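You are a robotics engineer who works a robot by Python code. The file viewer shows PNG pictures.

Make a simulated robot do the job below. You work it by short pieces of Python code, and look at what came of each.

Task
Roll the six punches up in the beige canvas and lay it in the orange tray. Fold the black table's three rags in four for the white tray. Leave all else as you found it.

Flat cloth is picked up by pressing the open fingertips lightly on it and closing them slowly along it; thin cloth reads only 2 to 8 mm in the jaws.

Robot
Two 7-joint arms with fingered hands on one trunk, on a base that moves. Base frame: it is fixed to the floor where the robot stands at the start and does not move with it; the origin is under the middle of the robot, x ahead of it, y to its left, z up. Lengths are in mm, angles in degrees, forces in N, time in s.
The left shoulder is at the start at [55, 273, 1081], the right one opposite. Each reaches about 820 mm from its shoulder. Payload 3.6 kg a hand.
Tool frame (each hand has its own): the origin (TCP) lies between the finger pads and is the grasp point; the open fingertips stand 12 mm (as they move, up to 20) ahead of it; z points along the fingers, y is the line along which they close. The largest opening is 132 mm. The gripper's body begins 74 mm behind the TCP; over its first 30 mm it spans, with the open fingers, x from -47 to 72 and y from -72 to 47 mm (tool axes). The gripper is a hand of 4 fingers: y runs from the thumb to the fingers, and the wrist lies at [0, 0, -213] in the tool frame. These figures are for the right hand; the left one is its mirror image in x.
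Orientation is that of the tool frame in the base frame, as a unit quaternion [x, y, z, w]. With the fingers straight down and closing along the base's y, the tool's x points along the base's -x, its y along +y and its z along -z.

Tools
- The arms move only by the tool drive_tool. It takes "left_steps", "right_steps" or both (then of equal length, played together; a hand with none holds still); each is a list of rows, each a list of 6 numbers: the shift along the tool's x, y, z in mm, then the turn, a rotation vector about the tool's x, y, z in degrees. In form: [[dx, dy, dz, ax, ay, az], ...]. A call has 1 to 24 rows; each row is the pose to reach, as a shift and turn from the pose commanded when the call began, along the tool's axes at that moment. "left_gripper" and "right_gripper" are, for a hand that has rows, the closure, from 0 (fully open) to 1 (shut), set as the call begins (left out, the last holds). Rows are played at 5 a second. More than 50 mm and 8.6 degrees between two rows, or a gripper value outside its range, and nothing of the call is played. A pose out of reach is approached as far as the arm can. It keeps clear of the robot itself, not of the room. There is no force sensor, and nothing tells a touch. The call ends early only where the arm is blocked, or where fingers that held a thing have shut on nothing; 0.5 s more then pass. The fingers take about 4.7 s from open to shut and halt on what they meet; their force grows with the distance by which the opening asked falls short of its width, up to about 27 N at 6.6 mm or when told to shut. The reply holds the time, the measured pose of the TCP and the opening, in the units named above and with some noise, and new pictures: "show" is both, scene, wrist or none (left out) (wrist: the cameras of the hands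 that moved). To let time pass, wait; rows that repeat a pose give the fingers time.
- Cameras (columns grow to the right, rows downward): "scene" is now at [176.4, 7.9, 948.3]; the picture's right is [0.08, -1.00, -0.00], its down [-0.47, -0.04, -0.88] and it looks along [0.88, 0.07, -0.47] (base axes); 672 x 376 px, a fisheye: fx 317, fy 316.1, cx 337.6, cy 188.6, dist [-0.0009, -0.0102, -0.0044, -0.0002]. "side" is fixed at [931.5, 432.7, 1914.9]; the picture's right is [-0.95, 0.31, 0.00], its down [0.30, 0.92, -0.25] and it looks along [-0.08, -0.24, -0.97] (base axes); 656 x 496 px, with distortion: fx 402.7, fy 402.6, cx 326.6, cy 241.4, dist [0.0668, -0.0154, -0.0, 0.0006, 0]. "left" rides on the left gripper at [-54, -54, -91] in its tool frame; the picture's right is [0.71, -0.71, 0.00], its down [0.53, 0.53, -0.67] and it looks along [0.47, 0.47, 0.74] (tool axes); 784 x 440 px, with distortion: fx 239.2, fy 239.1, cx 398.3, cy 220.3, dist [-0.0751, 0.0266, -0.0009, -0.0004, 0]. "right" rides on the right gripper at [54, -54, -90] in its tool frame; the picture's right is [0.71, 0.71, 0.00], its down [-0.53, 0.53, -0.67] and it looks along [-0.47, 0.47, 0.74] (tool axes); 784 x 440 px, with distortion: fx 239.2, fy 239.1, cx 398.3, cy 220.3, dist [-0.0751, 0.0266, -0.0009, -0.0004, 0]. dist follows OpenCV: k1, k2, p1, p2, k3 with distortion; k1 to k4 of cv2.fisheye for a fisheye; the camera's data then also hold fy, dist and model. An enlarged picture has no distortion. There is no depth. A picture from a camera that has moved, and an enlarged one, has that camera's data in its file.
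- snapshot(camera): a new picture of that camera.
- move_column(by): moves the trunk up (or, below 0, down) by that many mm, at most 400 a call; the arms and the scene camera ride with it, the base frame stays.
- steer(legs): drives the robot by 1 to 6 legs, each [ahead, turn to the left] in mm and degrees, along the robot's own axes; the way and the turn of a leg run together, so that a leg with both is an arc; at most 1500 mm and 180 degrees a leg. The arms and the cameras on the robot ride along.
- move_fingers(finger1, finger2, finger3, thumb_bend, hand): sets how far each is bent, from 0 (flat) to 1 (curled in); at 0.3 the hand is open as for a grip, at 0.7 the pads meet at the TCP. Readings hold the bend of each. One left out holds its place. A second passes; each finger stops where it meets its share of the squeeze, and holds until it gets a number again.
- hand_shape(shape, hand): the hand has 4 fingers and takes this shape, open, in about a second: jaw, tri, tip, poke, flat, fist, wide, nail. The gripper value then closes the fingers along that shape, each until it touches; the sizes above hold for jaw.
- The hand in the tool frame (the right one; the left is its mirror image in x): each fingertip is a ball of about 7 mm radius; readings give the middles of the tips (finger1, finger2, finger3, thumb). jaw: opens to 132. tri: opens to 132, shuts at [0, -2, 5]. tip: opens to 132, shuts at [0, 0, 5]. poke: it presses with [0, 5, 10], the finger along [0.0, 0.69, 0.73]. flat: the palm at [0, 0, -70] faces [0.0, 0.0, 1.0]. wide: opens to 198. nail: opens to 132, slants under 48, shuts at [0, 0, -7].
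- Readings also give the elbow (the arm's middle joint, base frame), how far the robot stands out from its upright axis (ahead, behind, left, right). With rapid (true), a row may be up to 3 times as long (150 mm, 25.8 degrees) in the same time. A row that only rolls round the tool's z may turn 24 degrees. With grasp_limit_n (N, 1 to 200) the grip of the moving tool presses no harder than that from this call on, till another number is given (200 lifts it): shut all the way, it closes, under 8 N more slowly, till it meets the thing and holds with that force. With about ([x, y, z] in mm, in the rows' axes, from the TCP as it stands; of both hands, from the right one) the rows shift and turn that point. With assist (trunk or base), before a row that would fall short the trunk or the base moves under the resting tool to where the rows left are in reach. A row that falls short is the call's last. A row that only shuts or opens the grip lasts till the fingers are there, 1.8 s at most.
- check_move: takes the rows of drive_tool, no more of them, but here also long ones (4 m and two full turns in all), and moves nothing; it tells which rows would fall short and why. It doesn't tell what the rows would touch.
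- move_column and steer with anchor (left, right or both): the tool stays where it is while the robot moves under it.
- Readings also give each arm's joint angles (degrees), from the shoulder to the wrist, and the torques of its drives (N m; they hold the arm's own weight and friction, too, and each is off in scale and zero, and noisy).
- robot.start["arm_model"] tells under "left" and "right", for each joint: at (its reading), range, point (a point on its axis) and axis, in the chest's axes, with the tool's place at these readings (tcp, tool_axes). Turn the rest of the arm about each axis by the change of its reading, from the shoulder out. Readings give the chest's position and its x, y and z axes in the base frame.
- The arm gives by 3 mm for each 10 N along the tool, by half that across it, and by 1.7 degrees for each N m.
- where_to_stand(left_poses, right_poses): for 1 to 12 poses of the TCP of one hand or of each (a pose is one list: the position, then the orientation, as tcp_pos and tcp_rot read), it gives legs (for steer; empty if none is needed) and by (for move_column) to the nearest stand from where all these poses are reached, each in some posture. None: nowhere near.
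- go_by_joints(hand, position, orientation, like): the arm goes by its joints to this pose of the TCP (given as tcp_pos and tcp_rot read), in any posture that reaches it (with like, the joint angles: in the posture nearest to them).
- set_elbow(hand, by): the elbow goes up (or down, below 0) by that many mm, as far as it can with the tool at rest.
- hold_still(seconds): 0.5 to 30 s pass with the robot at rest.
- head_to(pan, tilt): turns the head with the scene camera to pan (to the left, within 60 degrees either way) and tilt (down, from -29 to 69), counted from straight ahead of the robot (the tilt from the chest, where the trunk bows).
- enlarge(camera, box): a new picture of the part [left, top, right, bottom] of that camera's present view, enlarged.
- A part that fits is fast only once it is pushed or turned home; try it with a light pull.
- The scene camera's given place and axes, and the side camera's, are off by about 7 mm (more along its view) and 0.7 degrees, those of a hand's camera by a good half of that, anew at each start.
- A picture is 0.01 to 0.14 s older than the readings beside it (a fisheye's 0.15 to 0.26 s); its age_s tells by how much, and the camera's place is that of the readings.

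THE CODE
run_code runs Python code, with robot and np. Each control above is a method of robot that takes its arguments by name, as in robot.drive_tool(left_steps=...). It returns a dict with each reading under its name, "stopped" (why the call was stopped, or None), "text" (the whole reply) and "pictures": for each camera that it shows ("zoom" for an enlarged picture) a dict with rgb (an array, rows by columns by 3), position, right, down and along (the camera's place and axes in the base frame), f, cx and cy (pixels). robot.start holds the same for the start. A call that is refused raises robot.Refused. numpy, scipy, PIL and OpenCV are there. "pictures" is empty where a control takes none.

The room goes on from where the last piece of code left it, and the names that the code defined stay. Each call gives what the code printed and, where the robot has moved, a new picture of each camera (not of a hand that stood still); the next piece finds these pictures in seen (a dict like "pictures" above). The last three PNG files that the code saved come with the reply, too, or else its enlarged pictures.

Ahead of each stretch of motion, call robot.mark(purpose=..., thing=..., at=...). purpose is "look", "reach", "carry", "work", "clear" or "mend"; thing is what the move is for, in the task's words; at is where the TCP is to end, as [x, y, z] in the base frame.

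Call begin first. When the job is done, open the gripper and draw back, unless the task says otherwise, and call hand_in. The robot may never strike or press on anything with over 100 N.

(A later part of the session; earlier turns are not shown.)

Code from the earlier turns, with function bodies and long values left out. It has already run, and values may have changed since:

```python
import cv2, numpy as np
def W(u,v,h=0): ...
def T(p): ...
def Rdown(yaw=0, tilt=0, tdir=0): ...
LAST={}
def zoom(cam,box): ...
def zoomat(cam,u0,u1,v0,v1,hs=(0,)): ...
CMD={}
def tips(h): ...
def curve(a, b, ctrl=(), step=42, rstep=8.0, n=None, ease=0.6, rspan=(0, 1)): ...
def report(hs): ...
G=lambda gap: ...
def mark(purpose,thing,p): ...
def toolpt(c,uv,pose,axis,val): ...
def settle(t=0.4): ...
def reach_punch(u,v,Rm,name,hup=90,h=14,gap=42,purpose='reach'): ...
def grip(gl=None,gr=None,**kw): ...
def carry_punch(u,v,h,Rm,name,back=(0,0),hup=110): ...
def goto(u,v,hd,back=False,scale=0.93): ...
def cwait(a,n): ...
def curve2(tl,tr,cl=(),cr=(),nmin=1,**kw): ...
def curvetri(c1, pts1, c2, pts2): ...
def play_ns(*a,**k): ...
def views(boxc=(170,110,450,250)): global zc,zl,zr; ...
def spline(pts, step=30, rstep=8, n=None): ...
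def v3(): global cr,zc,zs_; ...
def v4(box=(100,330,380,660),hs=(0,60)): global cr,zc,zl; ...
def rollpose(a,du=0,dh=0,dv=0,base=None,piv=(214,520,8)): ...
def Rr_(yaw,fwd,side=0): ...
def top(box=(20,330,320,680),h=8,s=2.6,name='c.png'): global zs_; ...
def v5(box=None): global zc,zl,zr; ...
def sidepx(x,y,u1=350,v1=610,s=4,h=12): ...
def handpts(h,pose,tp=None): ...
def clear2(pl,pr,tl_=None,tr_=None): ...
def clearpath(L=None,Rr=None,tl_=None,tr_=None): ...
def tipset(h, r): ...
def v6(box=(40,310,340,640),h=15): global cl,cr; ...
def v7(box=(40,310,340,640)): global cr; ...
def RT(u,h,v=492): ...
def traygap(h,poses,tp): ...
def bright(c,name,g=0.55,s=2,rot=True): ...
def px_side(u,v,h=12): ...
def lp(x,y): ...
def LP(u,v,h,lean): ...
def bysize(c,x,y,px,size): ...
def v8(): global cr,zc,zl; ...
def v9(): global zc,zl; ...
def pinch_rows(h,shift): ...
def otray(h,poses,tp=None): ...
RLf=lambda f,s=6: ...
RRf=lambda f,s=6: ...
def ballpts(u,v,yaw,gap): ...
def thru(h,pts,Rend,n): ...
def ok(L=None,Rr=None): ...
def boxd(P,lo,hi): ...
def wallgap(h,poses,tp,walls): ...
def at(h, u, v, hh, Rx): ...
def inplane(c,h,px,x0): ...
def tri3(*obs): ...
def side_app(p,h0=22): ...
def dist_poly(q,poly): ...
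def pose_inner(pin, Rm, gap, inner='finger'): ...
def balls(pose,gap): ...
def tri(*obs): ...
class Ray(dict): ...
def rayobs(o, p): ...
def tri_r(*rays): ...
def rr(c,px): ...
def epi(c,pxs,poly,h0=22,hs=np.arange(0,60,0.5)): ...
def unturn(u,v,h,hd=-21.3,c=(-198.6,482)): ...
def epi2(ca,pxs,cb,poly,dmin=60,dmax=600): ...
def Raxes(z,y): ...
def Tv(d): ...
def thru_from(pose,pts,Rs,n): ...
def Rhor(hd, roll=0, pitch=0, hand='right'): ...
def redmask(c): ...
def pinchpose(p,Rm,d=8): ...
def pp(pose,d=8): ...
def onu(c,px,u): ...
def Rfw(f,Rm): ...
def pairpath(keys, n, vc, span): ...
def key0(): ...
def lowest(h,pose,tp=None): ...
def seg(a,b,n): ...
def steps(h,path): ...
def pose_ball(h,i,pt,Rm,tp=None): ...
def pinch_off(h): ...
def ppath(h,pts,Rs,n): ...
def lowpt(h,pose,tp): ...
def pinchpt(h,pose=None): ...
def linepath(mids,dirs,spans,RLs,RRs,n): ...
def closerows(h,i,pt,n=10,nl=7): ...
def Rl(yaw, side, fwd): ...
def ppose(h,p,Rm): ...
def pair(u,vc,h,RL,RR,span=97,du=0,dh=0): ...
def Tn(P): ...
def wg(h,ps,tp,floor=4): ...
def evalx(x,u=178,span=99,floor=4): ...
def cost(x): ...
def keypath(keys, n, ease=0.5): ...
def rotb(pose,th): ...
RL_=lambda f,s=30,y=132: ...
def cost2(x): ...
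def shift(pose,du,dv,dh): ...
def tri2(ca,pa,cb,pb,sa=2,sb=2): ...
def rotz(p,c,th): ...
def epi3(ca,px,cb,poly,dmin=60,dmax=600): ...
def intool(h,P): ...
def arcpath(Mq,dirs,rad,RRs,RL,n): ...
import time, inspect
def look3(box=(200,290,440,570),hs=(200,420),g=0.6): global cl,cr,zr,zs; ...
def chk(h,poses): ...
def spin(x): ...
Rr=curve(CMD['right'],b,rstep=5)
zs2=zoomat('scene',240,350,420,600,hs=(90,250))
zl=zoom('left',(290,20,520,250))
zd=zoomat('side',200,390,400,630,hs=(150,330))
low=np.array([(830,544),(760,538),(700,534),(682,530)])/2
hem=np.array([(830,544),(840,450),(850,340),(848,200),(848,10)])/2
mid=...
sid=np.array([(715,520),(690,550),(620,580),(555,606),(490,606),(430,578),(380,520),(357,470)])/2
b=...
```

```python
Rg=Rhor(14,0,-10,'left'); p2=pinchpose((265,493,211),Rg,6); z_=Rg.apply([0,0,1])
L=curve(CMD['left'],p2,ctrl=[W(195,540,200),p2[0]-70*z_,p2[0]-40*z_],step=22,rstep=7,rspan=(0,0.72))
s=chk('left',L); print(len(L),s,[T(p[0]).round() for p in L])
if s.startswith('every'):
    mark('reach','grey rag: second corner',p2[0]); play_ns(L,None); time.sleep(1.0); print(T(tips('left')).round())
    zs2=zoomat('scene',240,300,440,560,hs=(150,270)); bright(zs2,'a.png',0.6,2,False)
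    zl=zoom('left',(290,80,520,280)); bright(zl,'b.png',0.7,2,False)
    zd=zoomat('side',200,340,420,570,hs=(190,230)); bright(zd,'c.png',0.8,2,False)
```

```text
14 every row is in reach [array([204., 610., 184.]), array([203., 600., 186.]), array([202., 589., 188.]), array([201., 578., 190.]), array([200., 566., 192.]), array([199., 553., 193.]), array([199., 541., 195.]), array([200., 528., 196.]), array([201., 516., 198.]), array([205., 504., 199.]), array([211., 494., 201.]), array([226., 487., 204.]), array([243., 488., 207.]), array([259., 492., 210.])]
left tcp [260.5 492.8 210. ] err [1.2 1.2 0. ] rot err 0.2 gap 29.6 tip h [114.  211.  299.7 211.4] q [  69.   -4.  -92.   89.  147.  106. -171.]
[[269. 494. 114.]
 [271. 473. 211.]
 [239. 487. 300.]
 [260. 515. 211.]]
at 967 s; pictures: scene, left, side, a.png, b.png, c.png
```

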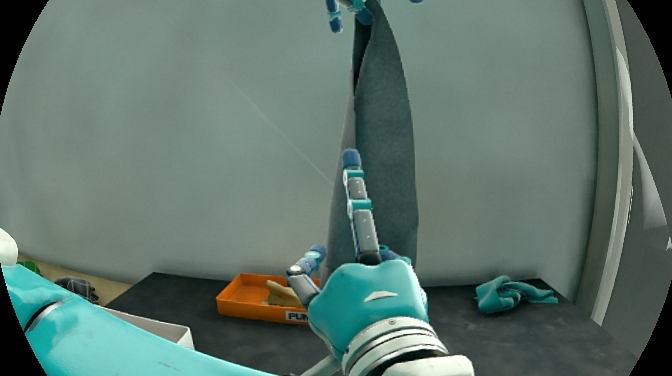

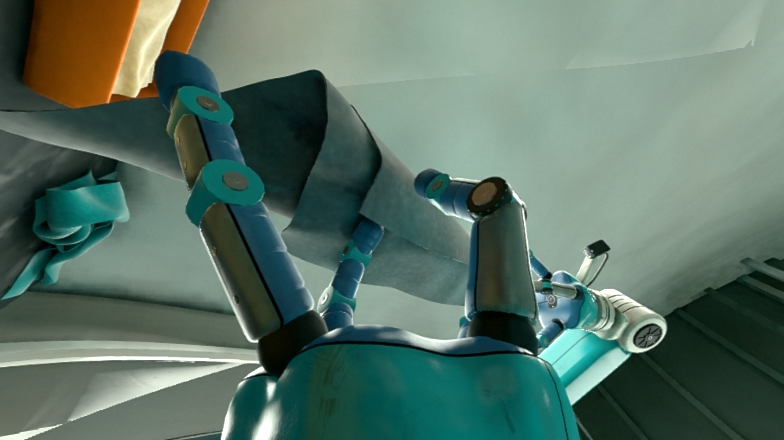

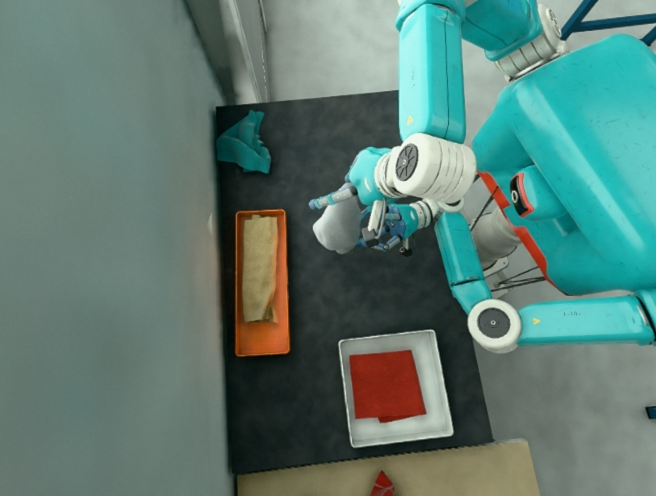

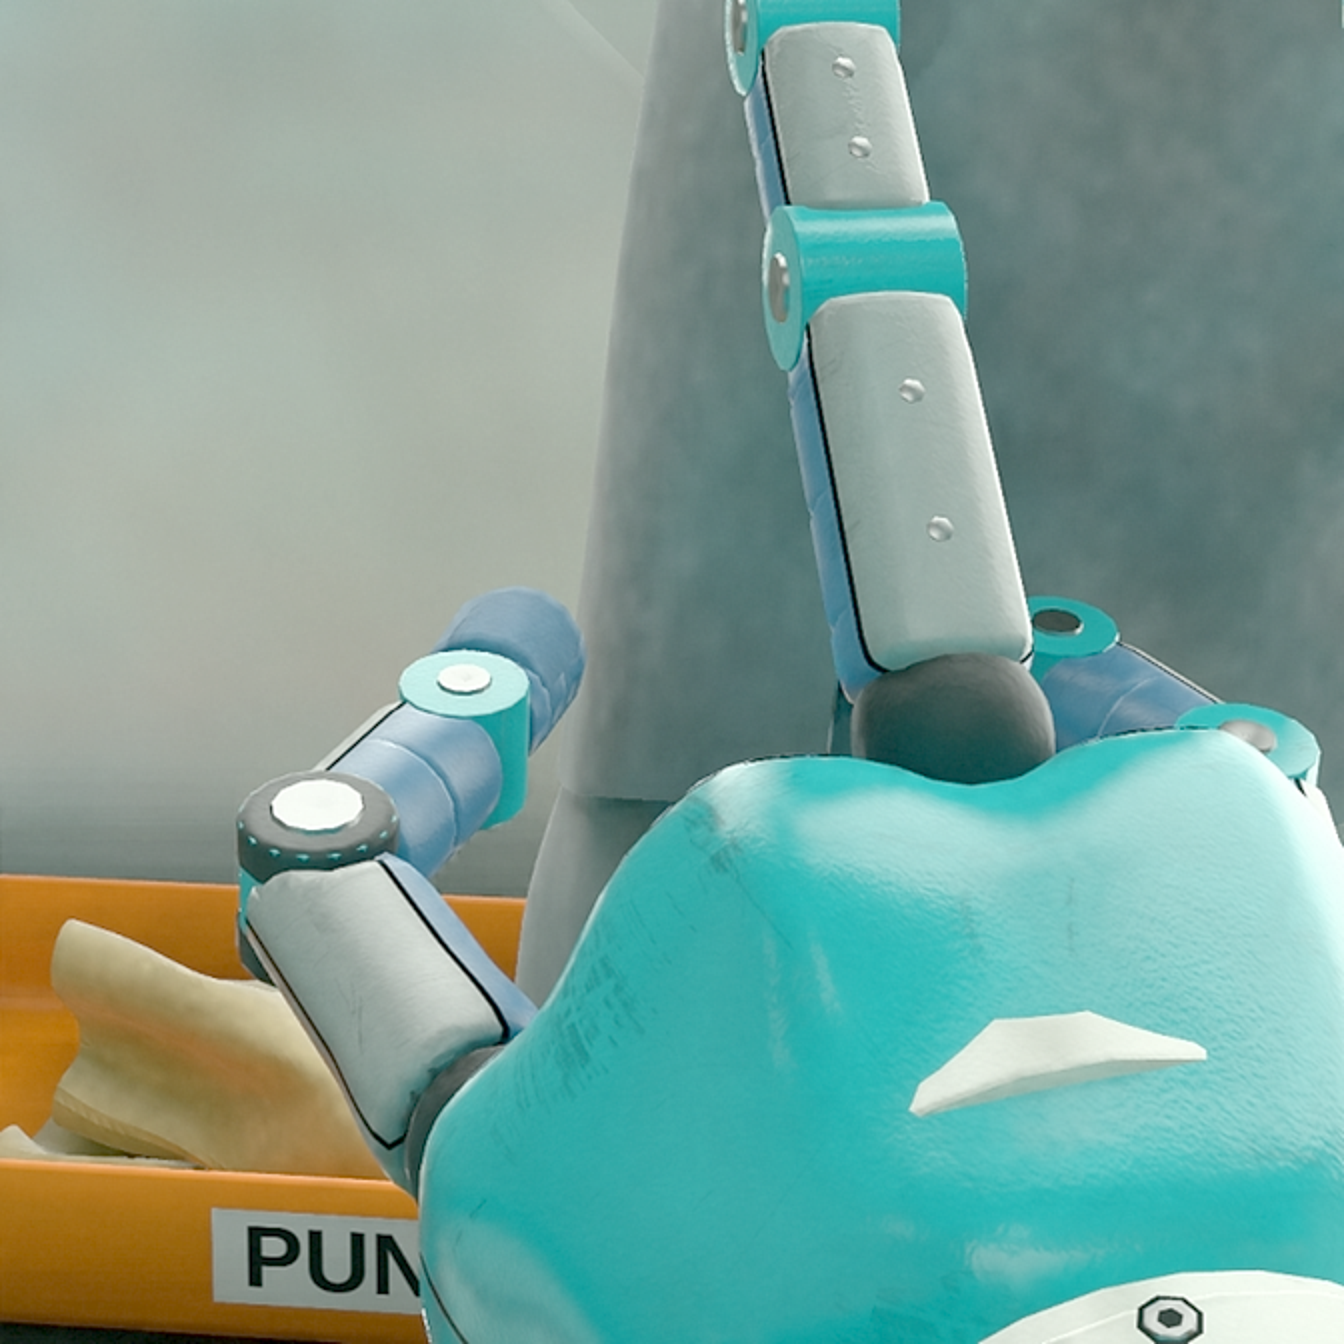

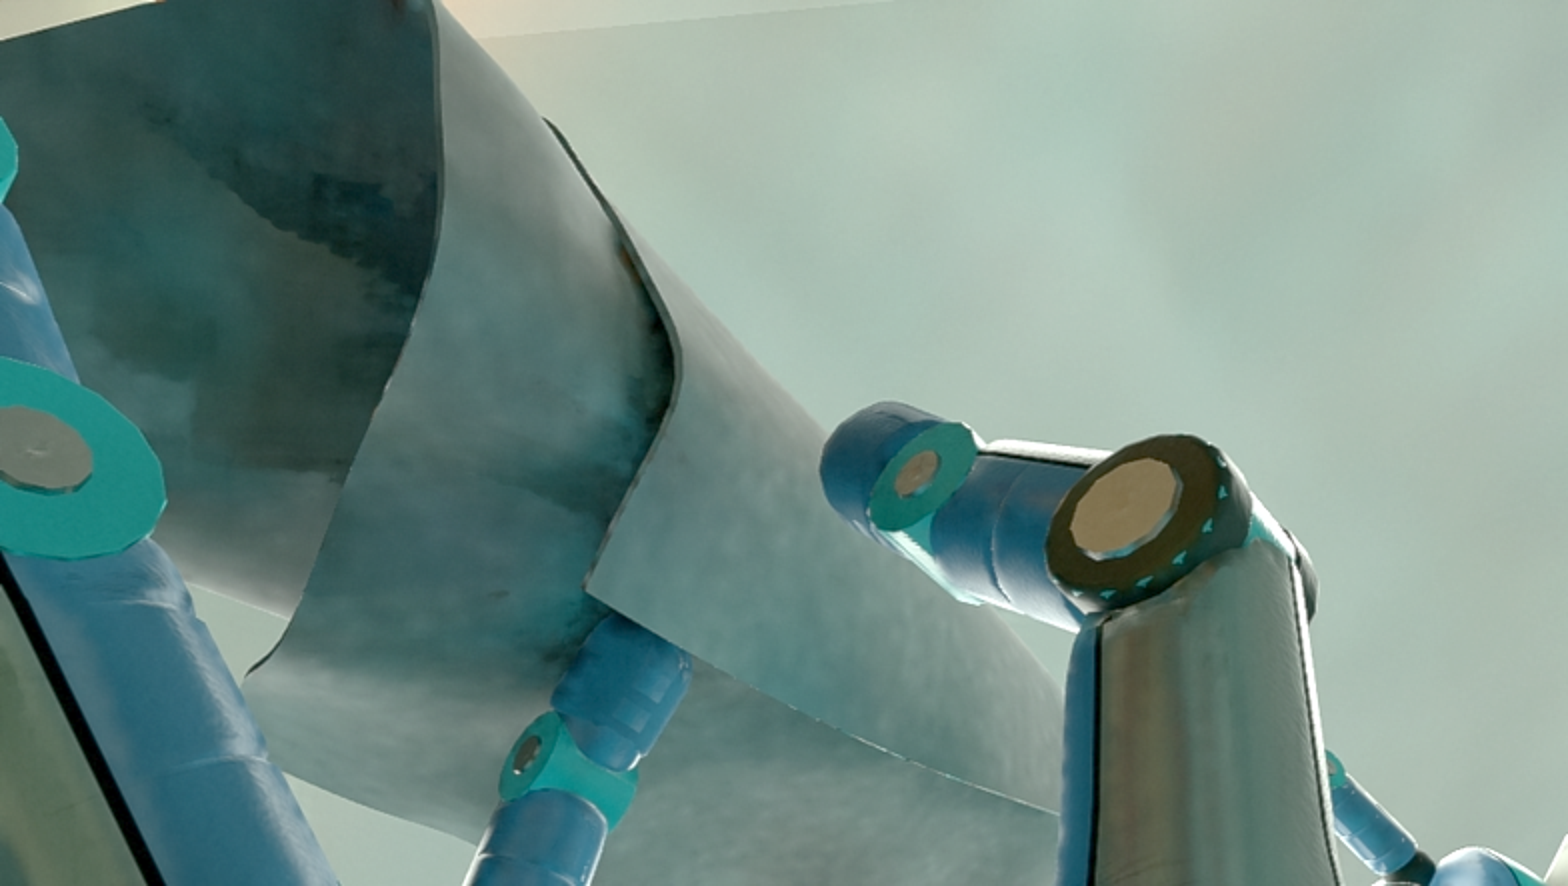

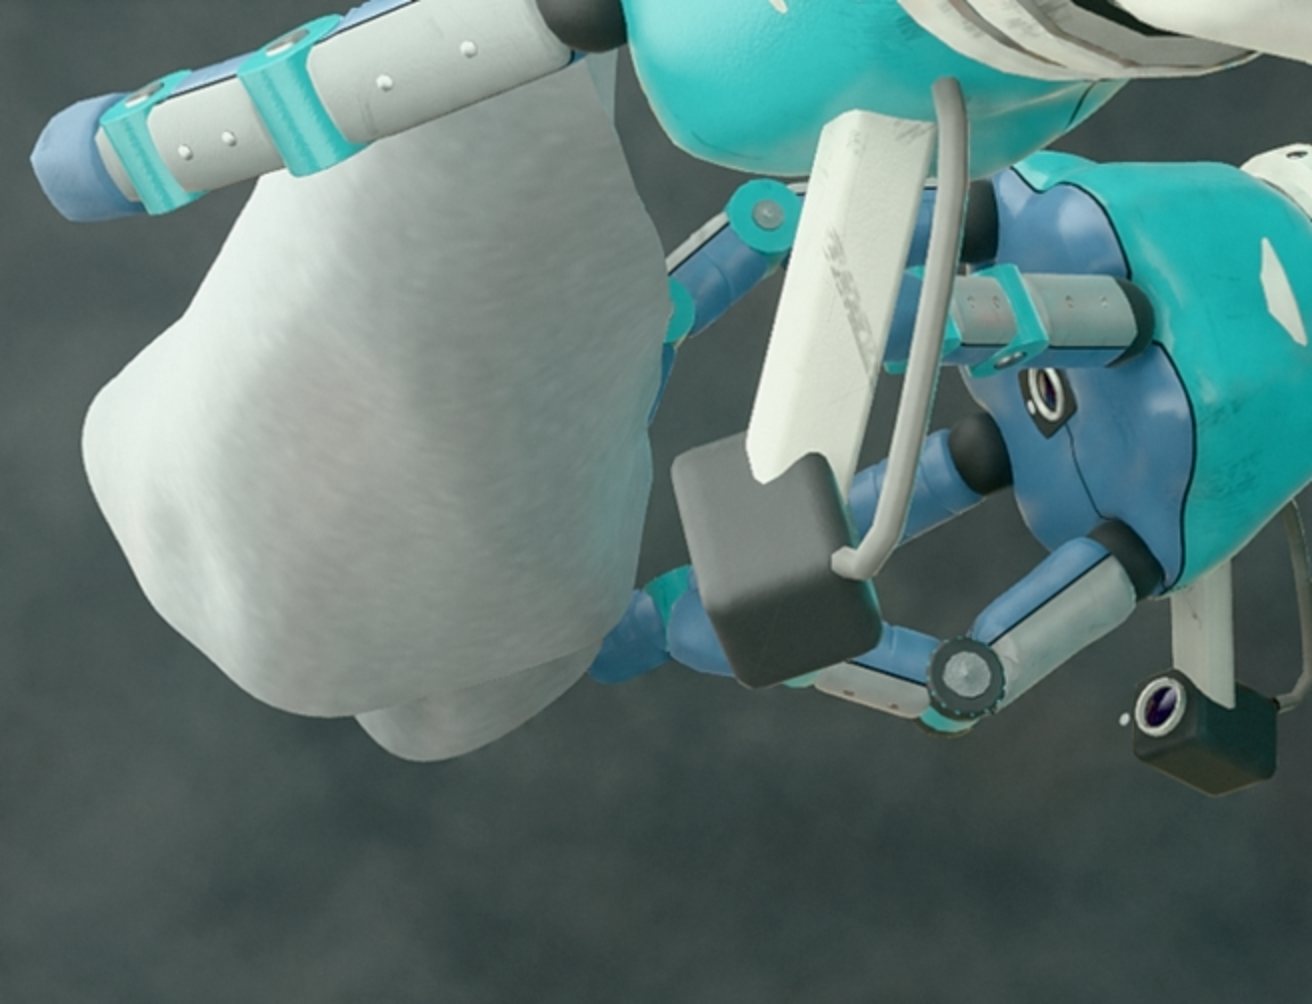

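```python
P,e=epi3(zl,(587/2,590/2),zs2,np.array([(840,660),(834,720),(828,780),(825,820)])/2,60,200); print(T(P),e,intool('left',P))
for px in [(640,480),(680,370),(650,285),(600,195),(548,122)]:
    o,d=rr(zl,np.array(px)/2); t=(T(P)[2]-3-T(o)[2])/d[2]; print(px,T(o+t*d),intool('left',o+t*d))
print(LAST['left_fingertips'])
```

```text
[258.5 483.3 191.3] 0.2801977893665107 [-17.7   8.8  -7.5]
(640, 480) [259.9 496.8 188.3] [-21.5  -4.   -3.4]
(680, 370) [269.1 507.  188.3] [-23.5 -11.6   7.9]
(650, 285) [290.5 509.2 188.3] [-27.2  -8.4  28.9]
(600, 195) [327.5 509.9 188.3] [-33.4  -0.1  64.3]
(548, 122) [378.3 508.9 188.3] [-41.9  13.4 112.7]
[[-96.0, 0.9, -8.4], [0.2, 21.3, 5.1], [92.2, 0.1, -6.1], [0.5, -21.9, 5.1]]
at 967 s; pictures: none, as the robot has not moved
```

```python
p0,Rm=CMD['left']; p1=(p0+Rm.apply([-2,-9,2]),Rm)
L=seg(CMD['left'],p1,5)+[p1]*3; print(chk('left',L))
mark('reach','grey rag: second corner',p1[0]); play_ns(L,None,gl=1); time.sleep(0.5)
print(pinchpt('left'),pinchpt('right'),LAST['left_fingertips'])
zs2=zoomat('scene',240,300,440,560,hs=(150,270)); bright(zs2,'a.png',0.6,2,False)
zl=zoom('left',(290,80,520,280)); bright(zl,'b.png',0.7,2,False)
```

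```text
every row is in reach
left tcp [259.9 501.3 208.6] err [0.6 0.4 0.3] rot err 0.3 gap 0.0 tip h [118.8 210.7 294.1 209. ] q [  69.   -2.  -93.   91.  146.  106. -171.]
[266.8 501.3 209.6] [298.1 472.2 446.6] [[-90.5, -0.1, -4.0], [0.4, 3.2, 9.7], [87.6, 0.0, -4.3], [-0.5, -0.4, 5.1]]
at 972 s; pictures: scene, left, side, a.png, b.png
```

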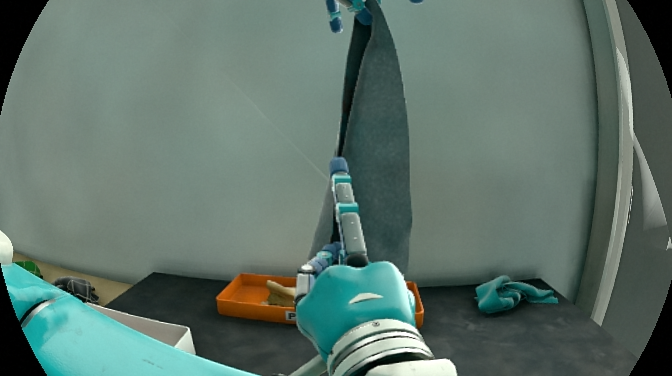

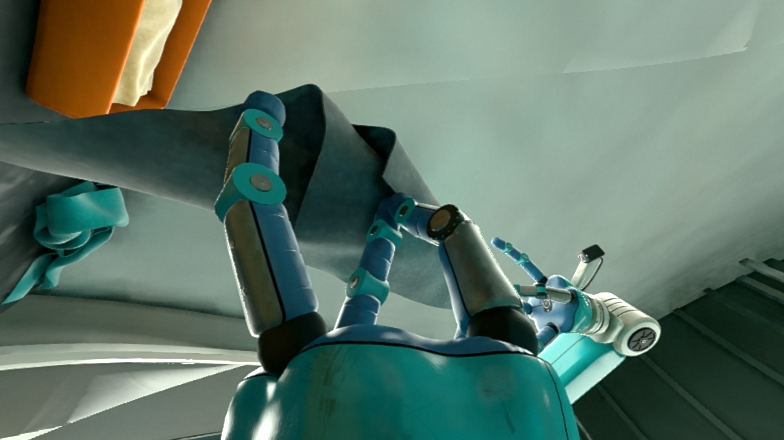

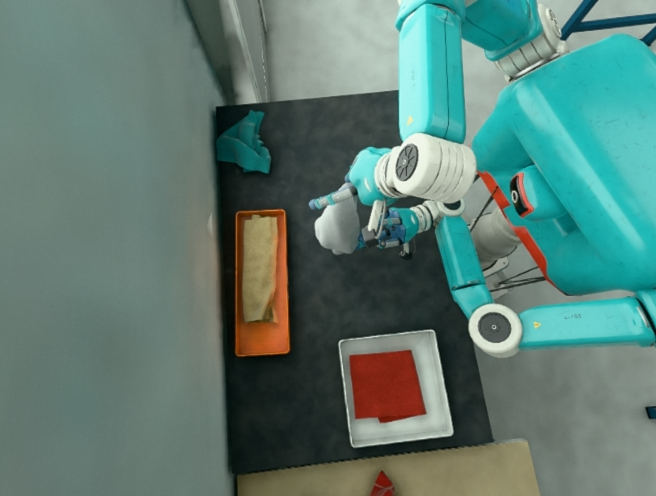

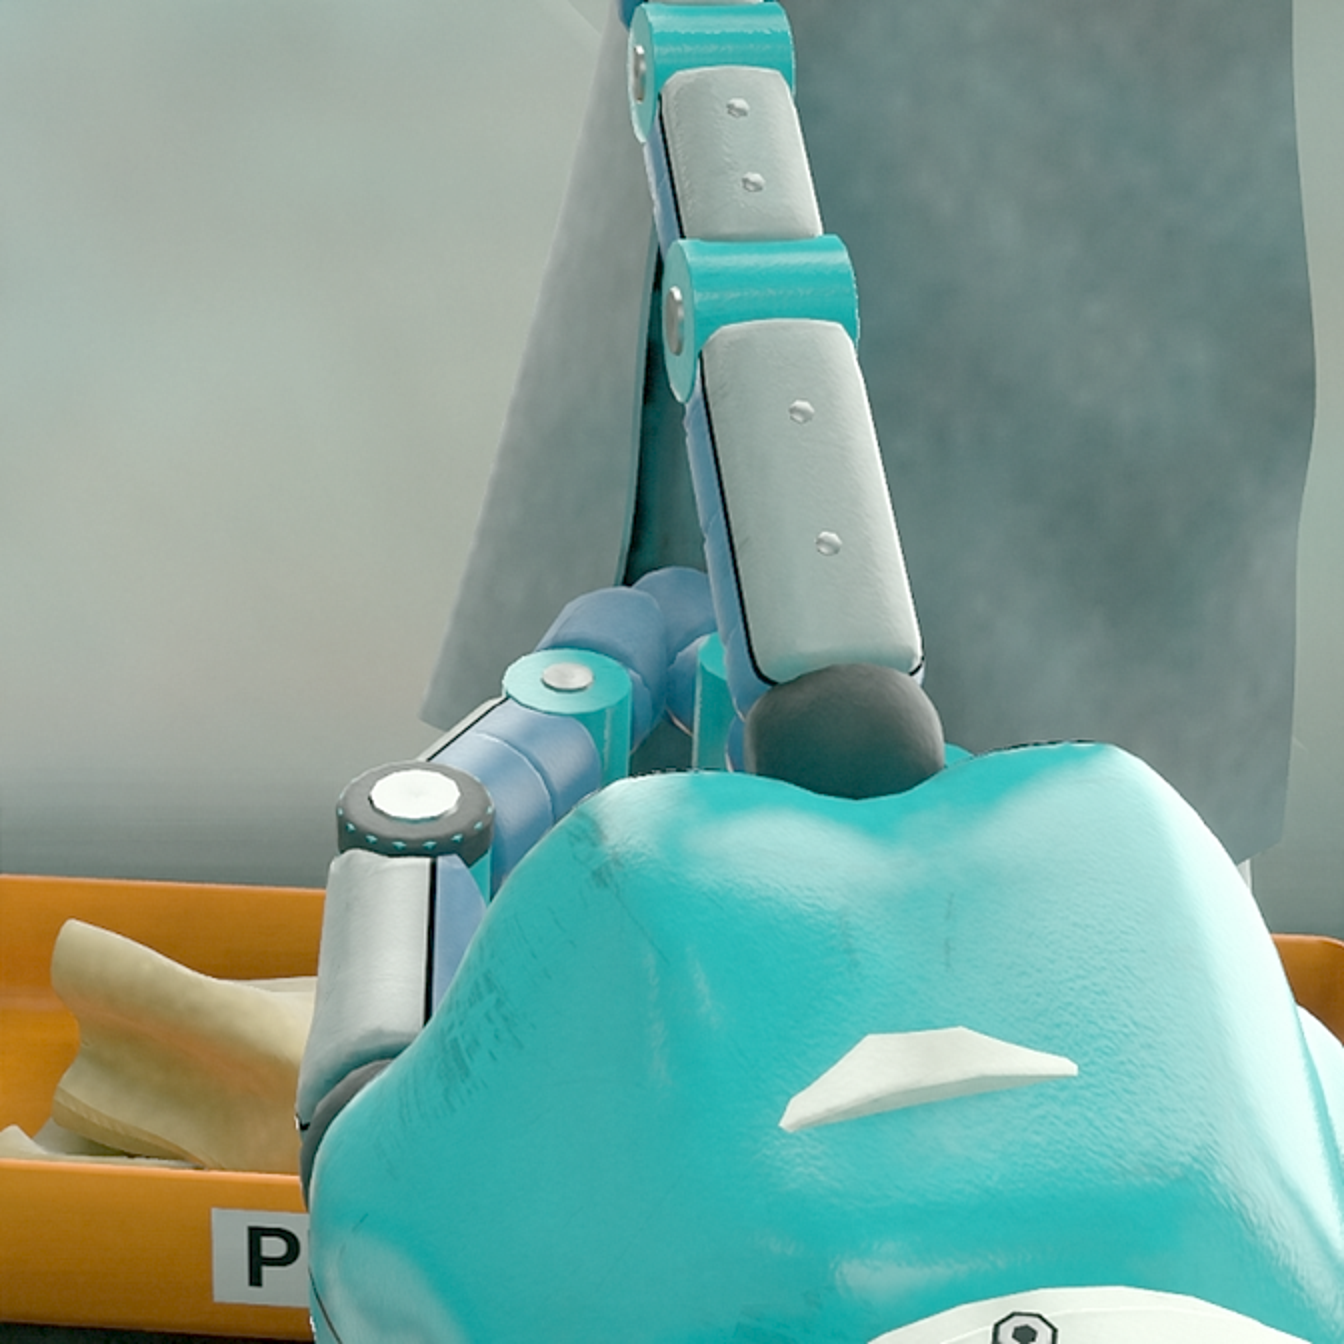

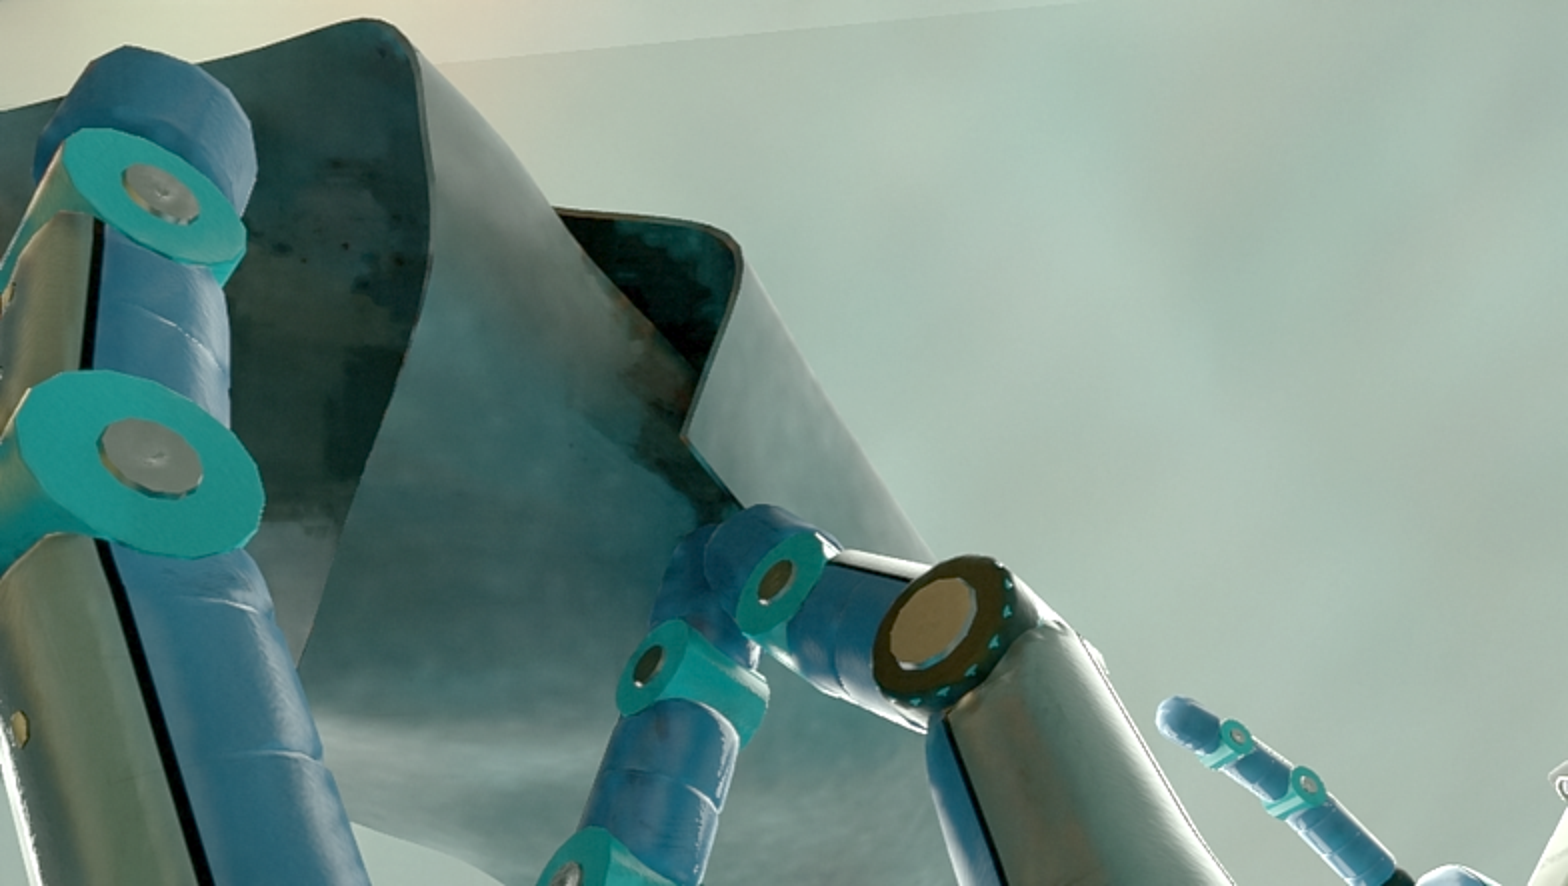

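```python
P,e=epi3(zl,(685/2,437/2),zs2,np.array([(645,380),(633,500),(622,590),(612,680),(604,760)])/2,60,200); print(T(P),e,intool('left',P))
print(tri2(zl,(738,250),zs2,(422,718)))
zd=zoomat('side',200,340,420,570,hs=(190,230)); bright(zd,'c.png',0.8,2,False)
print(T(tips('left')))
```

```text
[276.7 508.1 196.7] 0.13698532718630568 [-14.8  -2.4  15.6]
(array([285.9, 529.8, 191.3]), [1.5, 1.5])
[[271.2 504.6 118.8]
 [269.9 500.5 210.7]
 [241.2 496.2 294.1]
 [264.8 502.9 209. ]]
at 974 s; pictures: c.png
```

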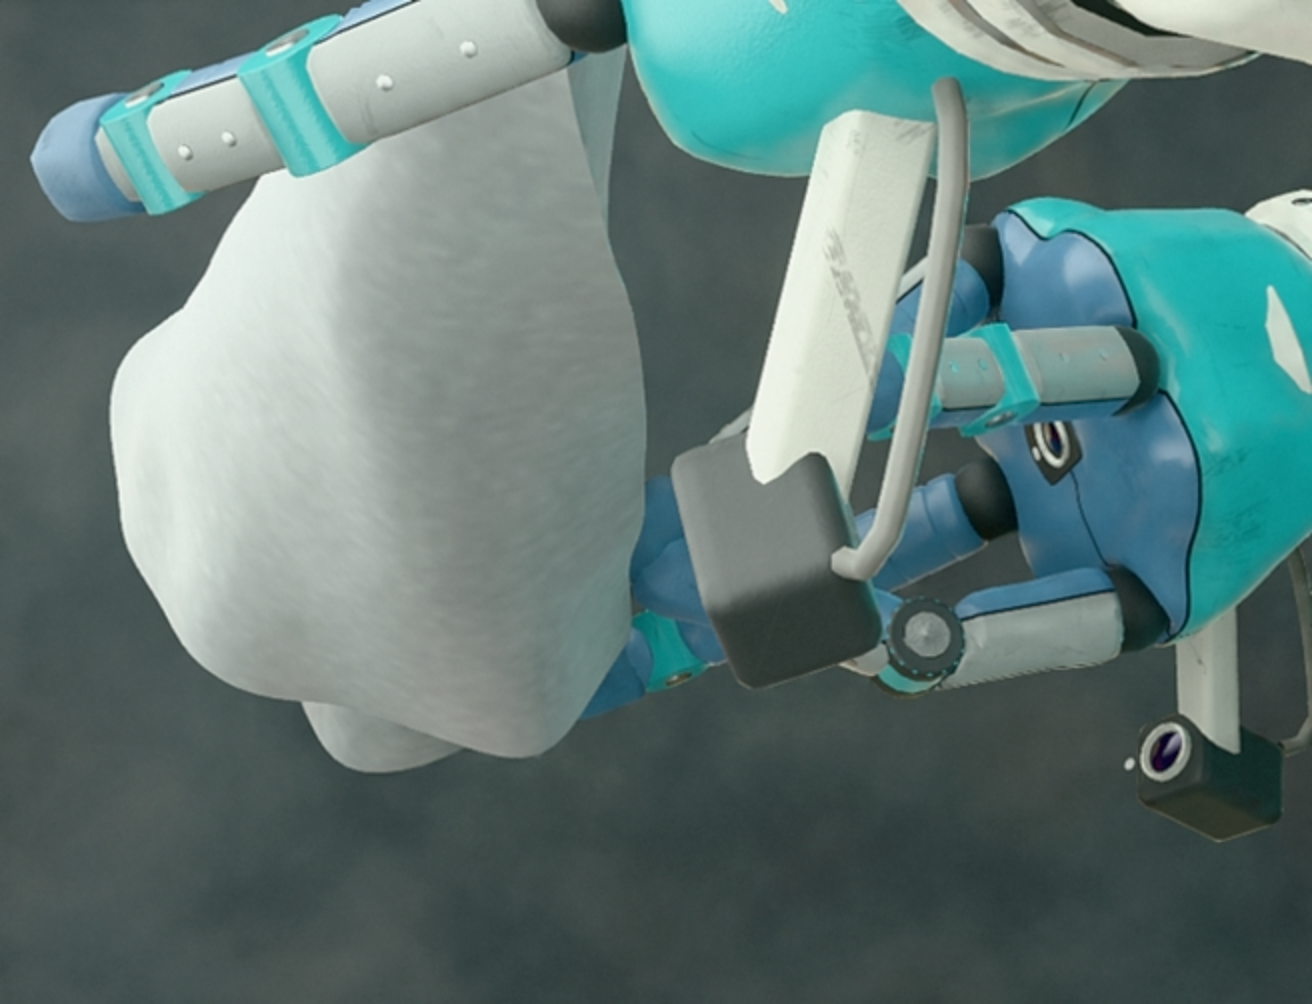

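```python
tp30=tipset('left',[95,22,95,22]); Rm=CMD['left'][1]
pa=pose_ball('left',1,(272,487,209),Rm,tp30); pb=pose_ball('left',1,(279,487,209),Rm,tp30)
L=seg(CMD['left'],pa,5)+seg(pa,pb,2); print(chk('left',L))
mark('mend','grey rag: second corner',pb[0]); play_ns(L,None,gl=G(32)); time.sleep(1.5)
print(T(tips('left')).round())
zs2=zoomat('scene',240,300,440,560,hs=(150,270)); bright(zs2,'a.png',0.6,2,False)
zl=zoom('left',(290,80,520,280)); bright(zl,'b.png',0.7,2,False)
```

```text
every row is in reach
left tcp [269.  507.3 208.5] err [0.9 0.3 0.5] rot err 0.2 gap 31.2 tip h [112.5 209.4 301.  209.1] q [  69.   -1.  -92.   90.  146.  104. -170.]
[[276. 510. 112.]
 [279. 488. 209.]
 [244. 501. 301.]
 [268. 532. 209.]]
at 979 s; pictures: scene, left, side, a.png, b.png
```

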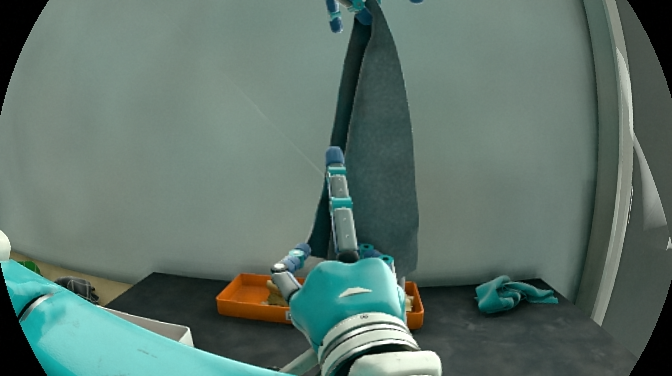

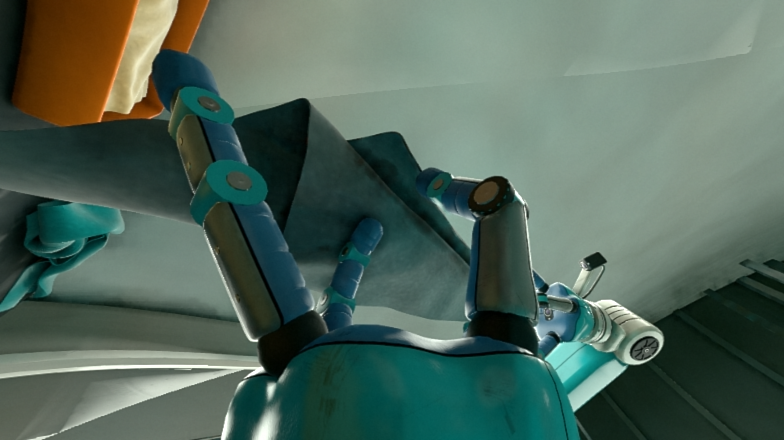

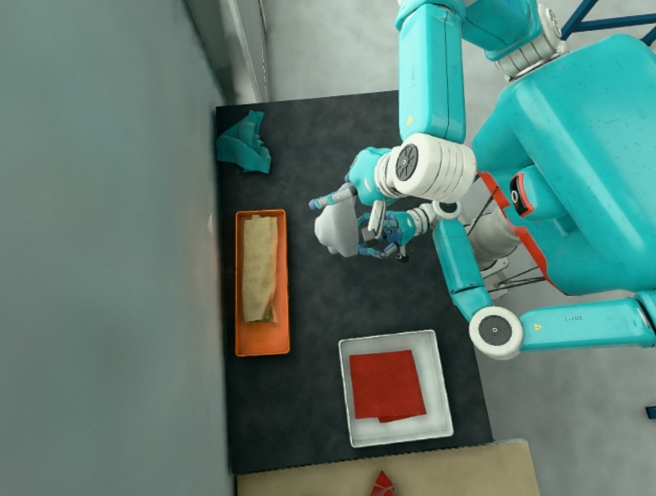

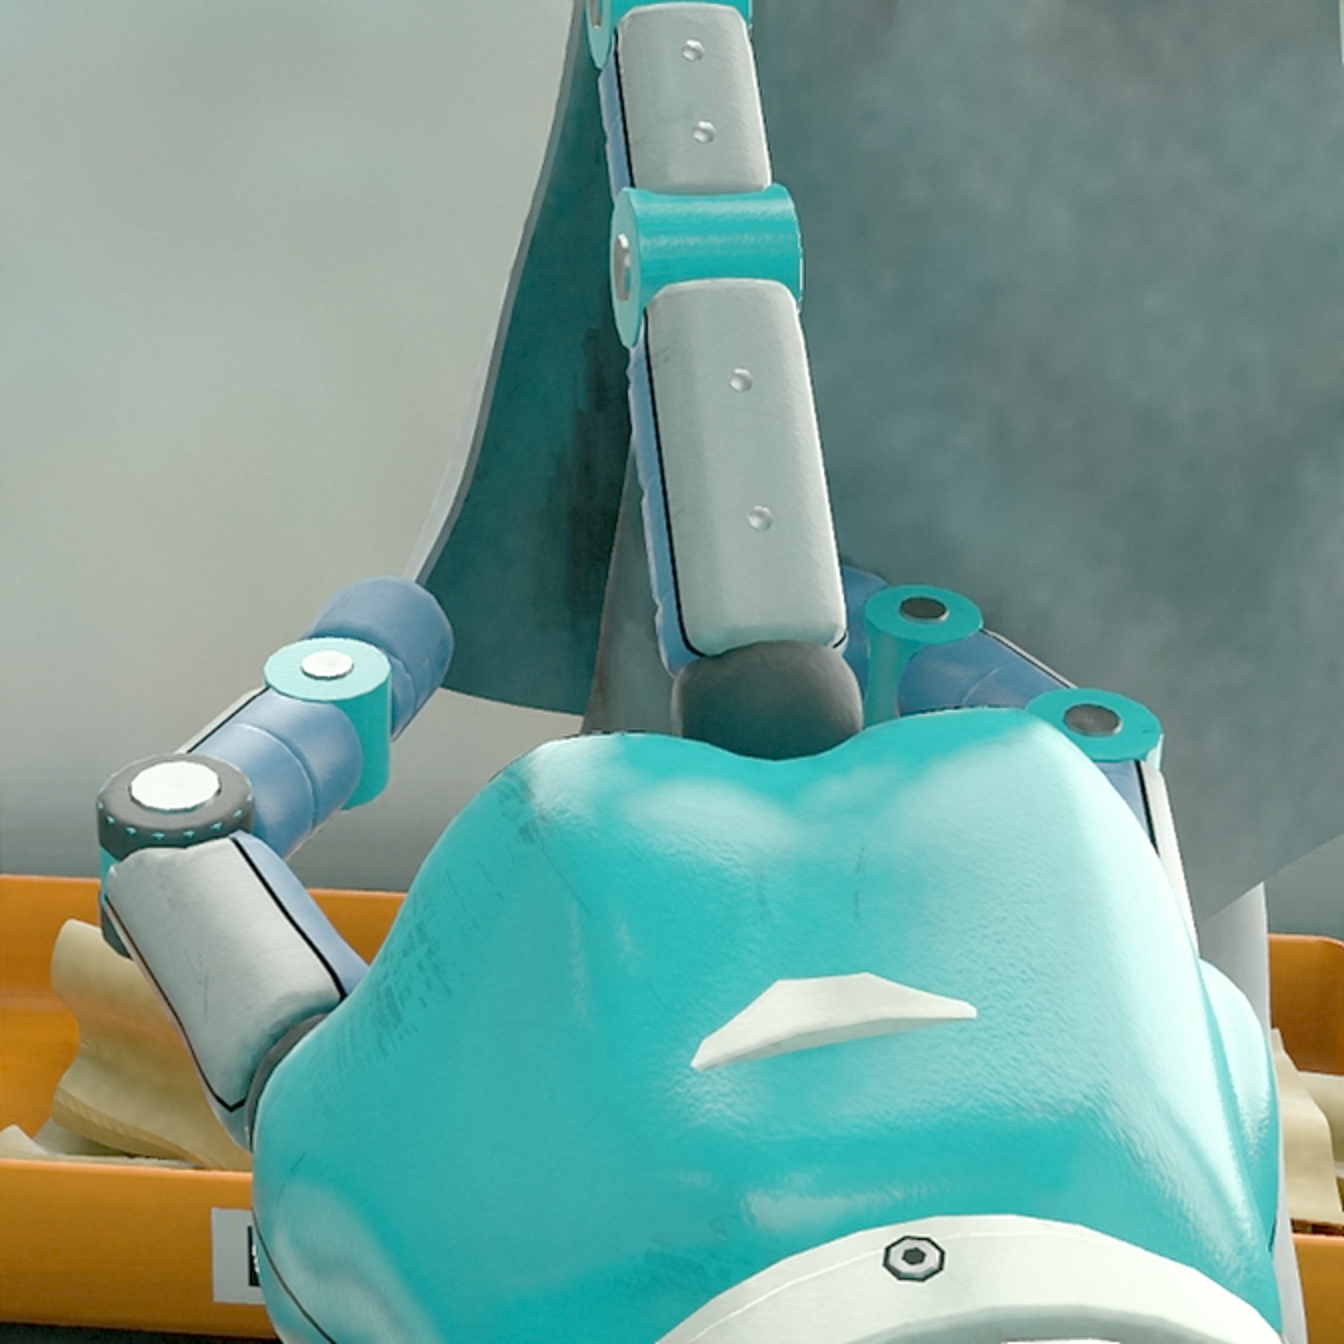

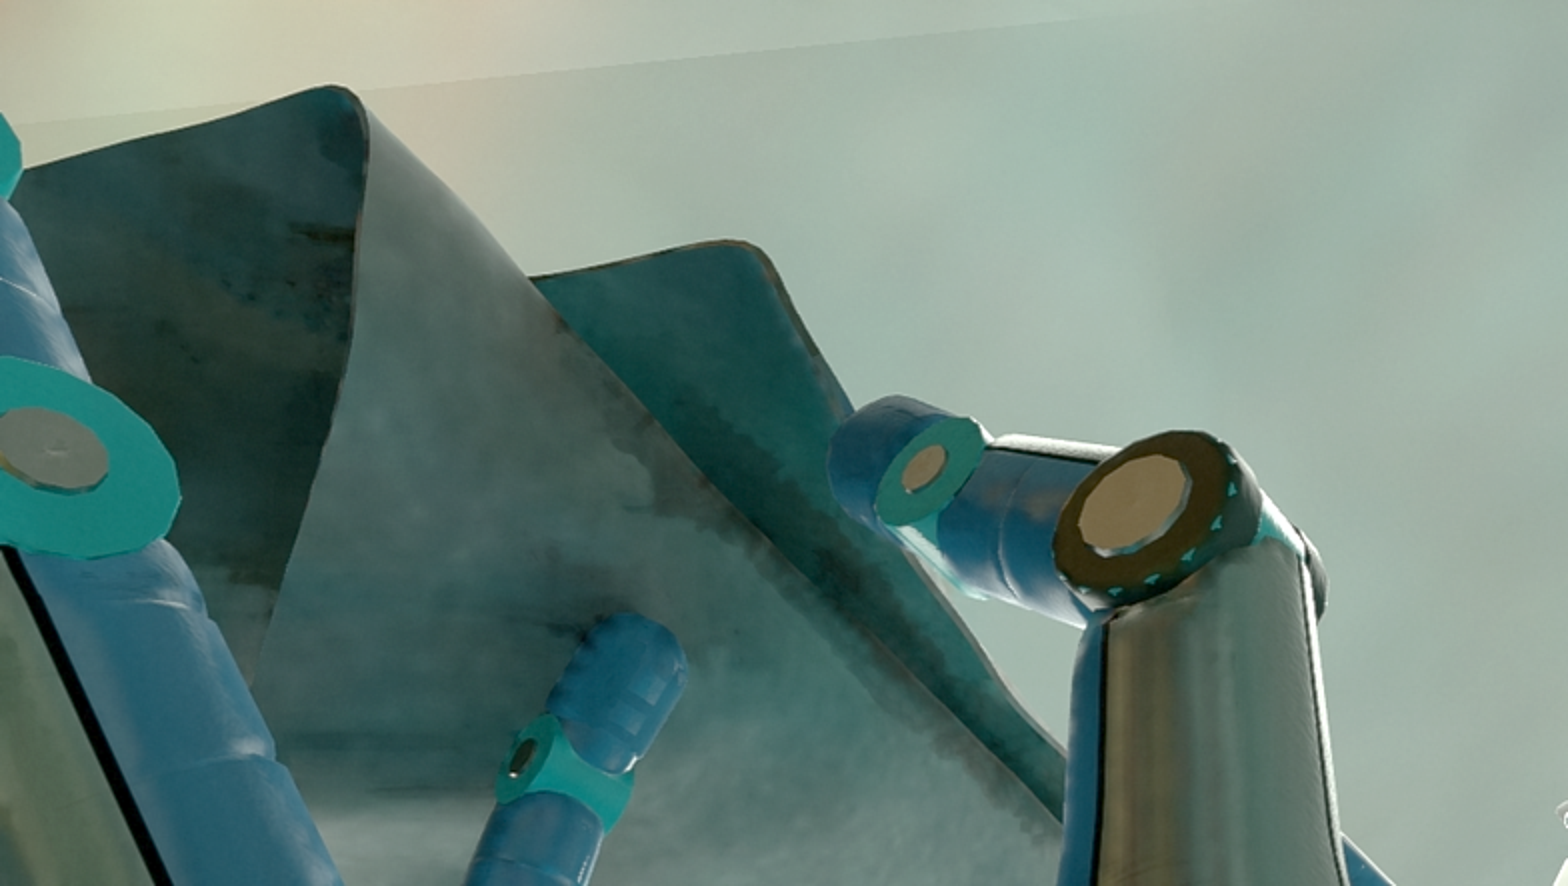

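```python
Rm=CMD['left'][1]
pa=pose_ball('left',1,(271,496,209),Rm); pb=pose_ball('left',1,(270,505,209),Rm); pc=pose_ball('left',1,(281,503,209),Rm)
L=[pa,pb,pb,pb]+seg(pb,pc,2); print(chk('left',L))
mark('mend','grey rag: second corner',pc[0]); play_ns(L,None); time.sleep(1.5)
print(T(tips('left')).round())
zs2=zoomat('scene',240,300,450,570,hs=(150,270)); bright(zs2,'a.png',0.6,2,False)
zl=zoom('left',(290,80,520,280)); bright(zl,'b.png',0.7,2,False)
```

```text
every row is in reach
left tcp [271.2 523.8 208.2] err [0.1 1.2 0.1] rot err 0.2 gap 31.2 tip h [112.2 209.1 300.7 208.8] q [  69.    2.  -92.   92.  146.  103. -170.]
[[278. 525. 112.]
 [281. 504. 209.]
 [246. 518. 301.]
 [271. 548. 209.]]
at 982 s; pictures: scene, left, side, a.png, b.png
```

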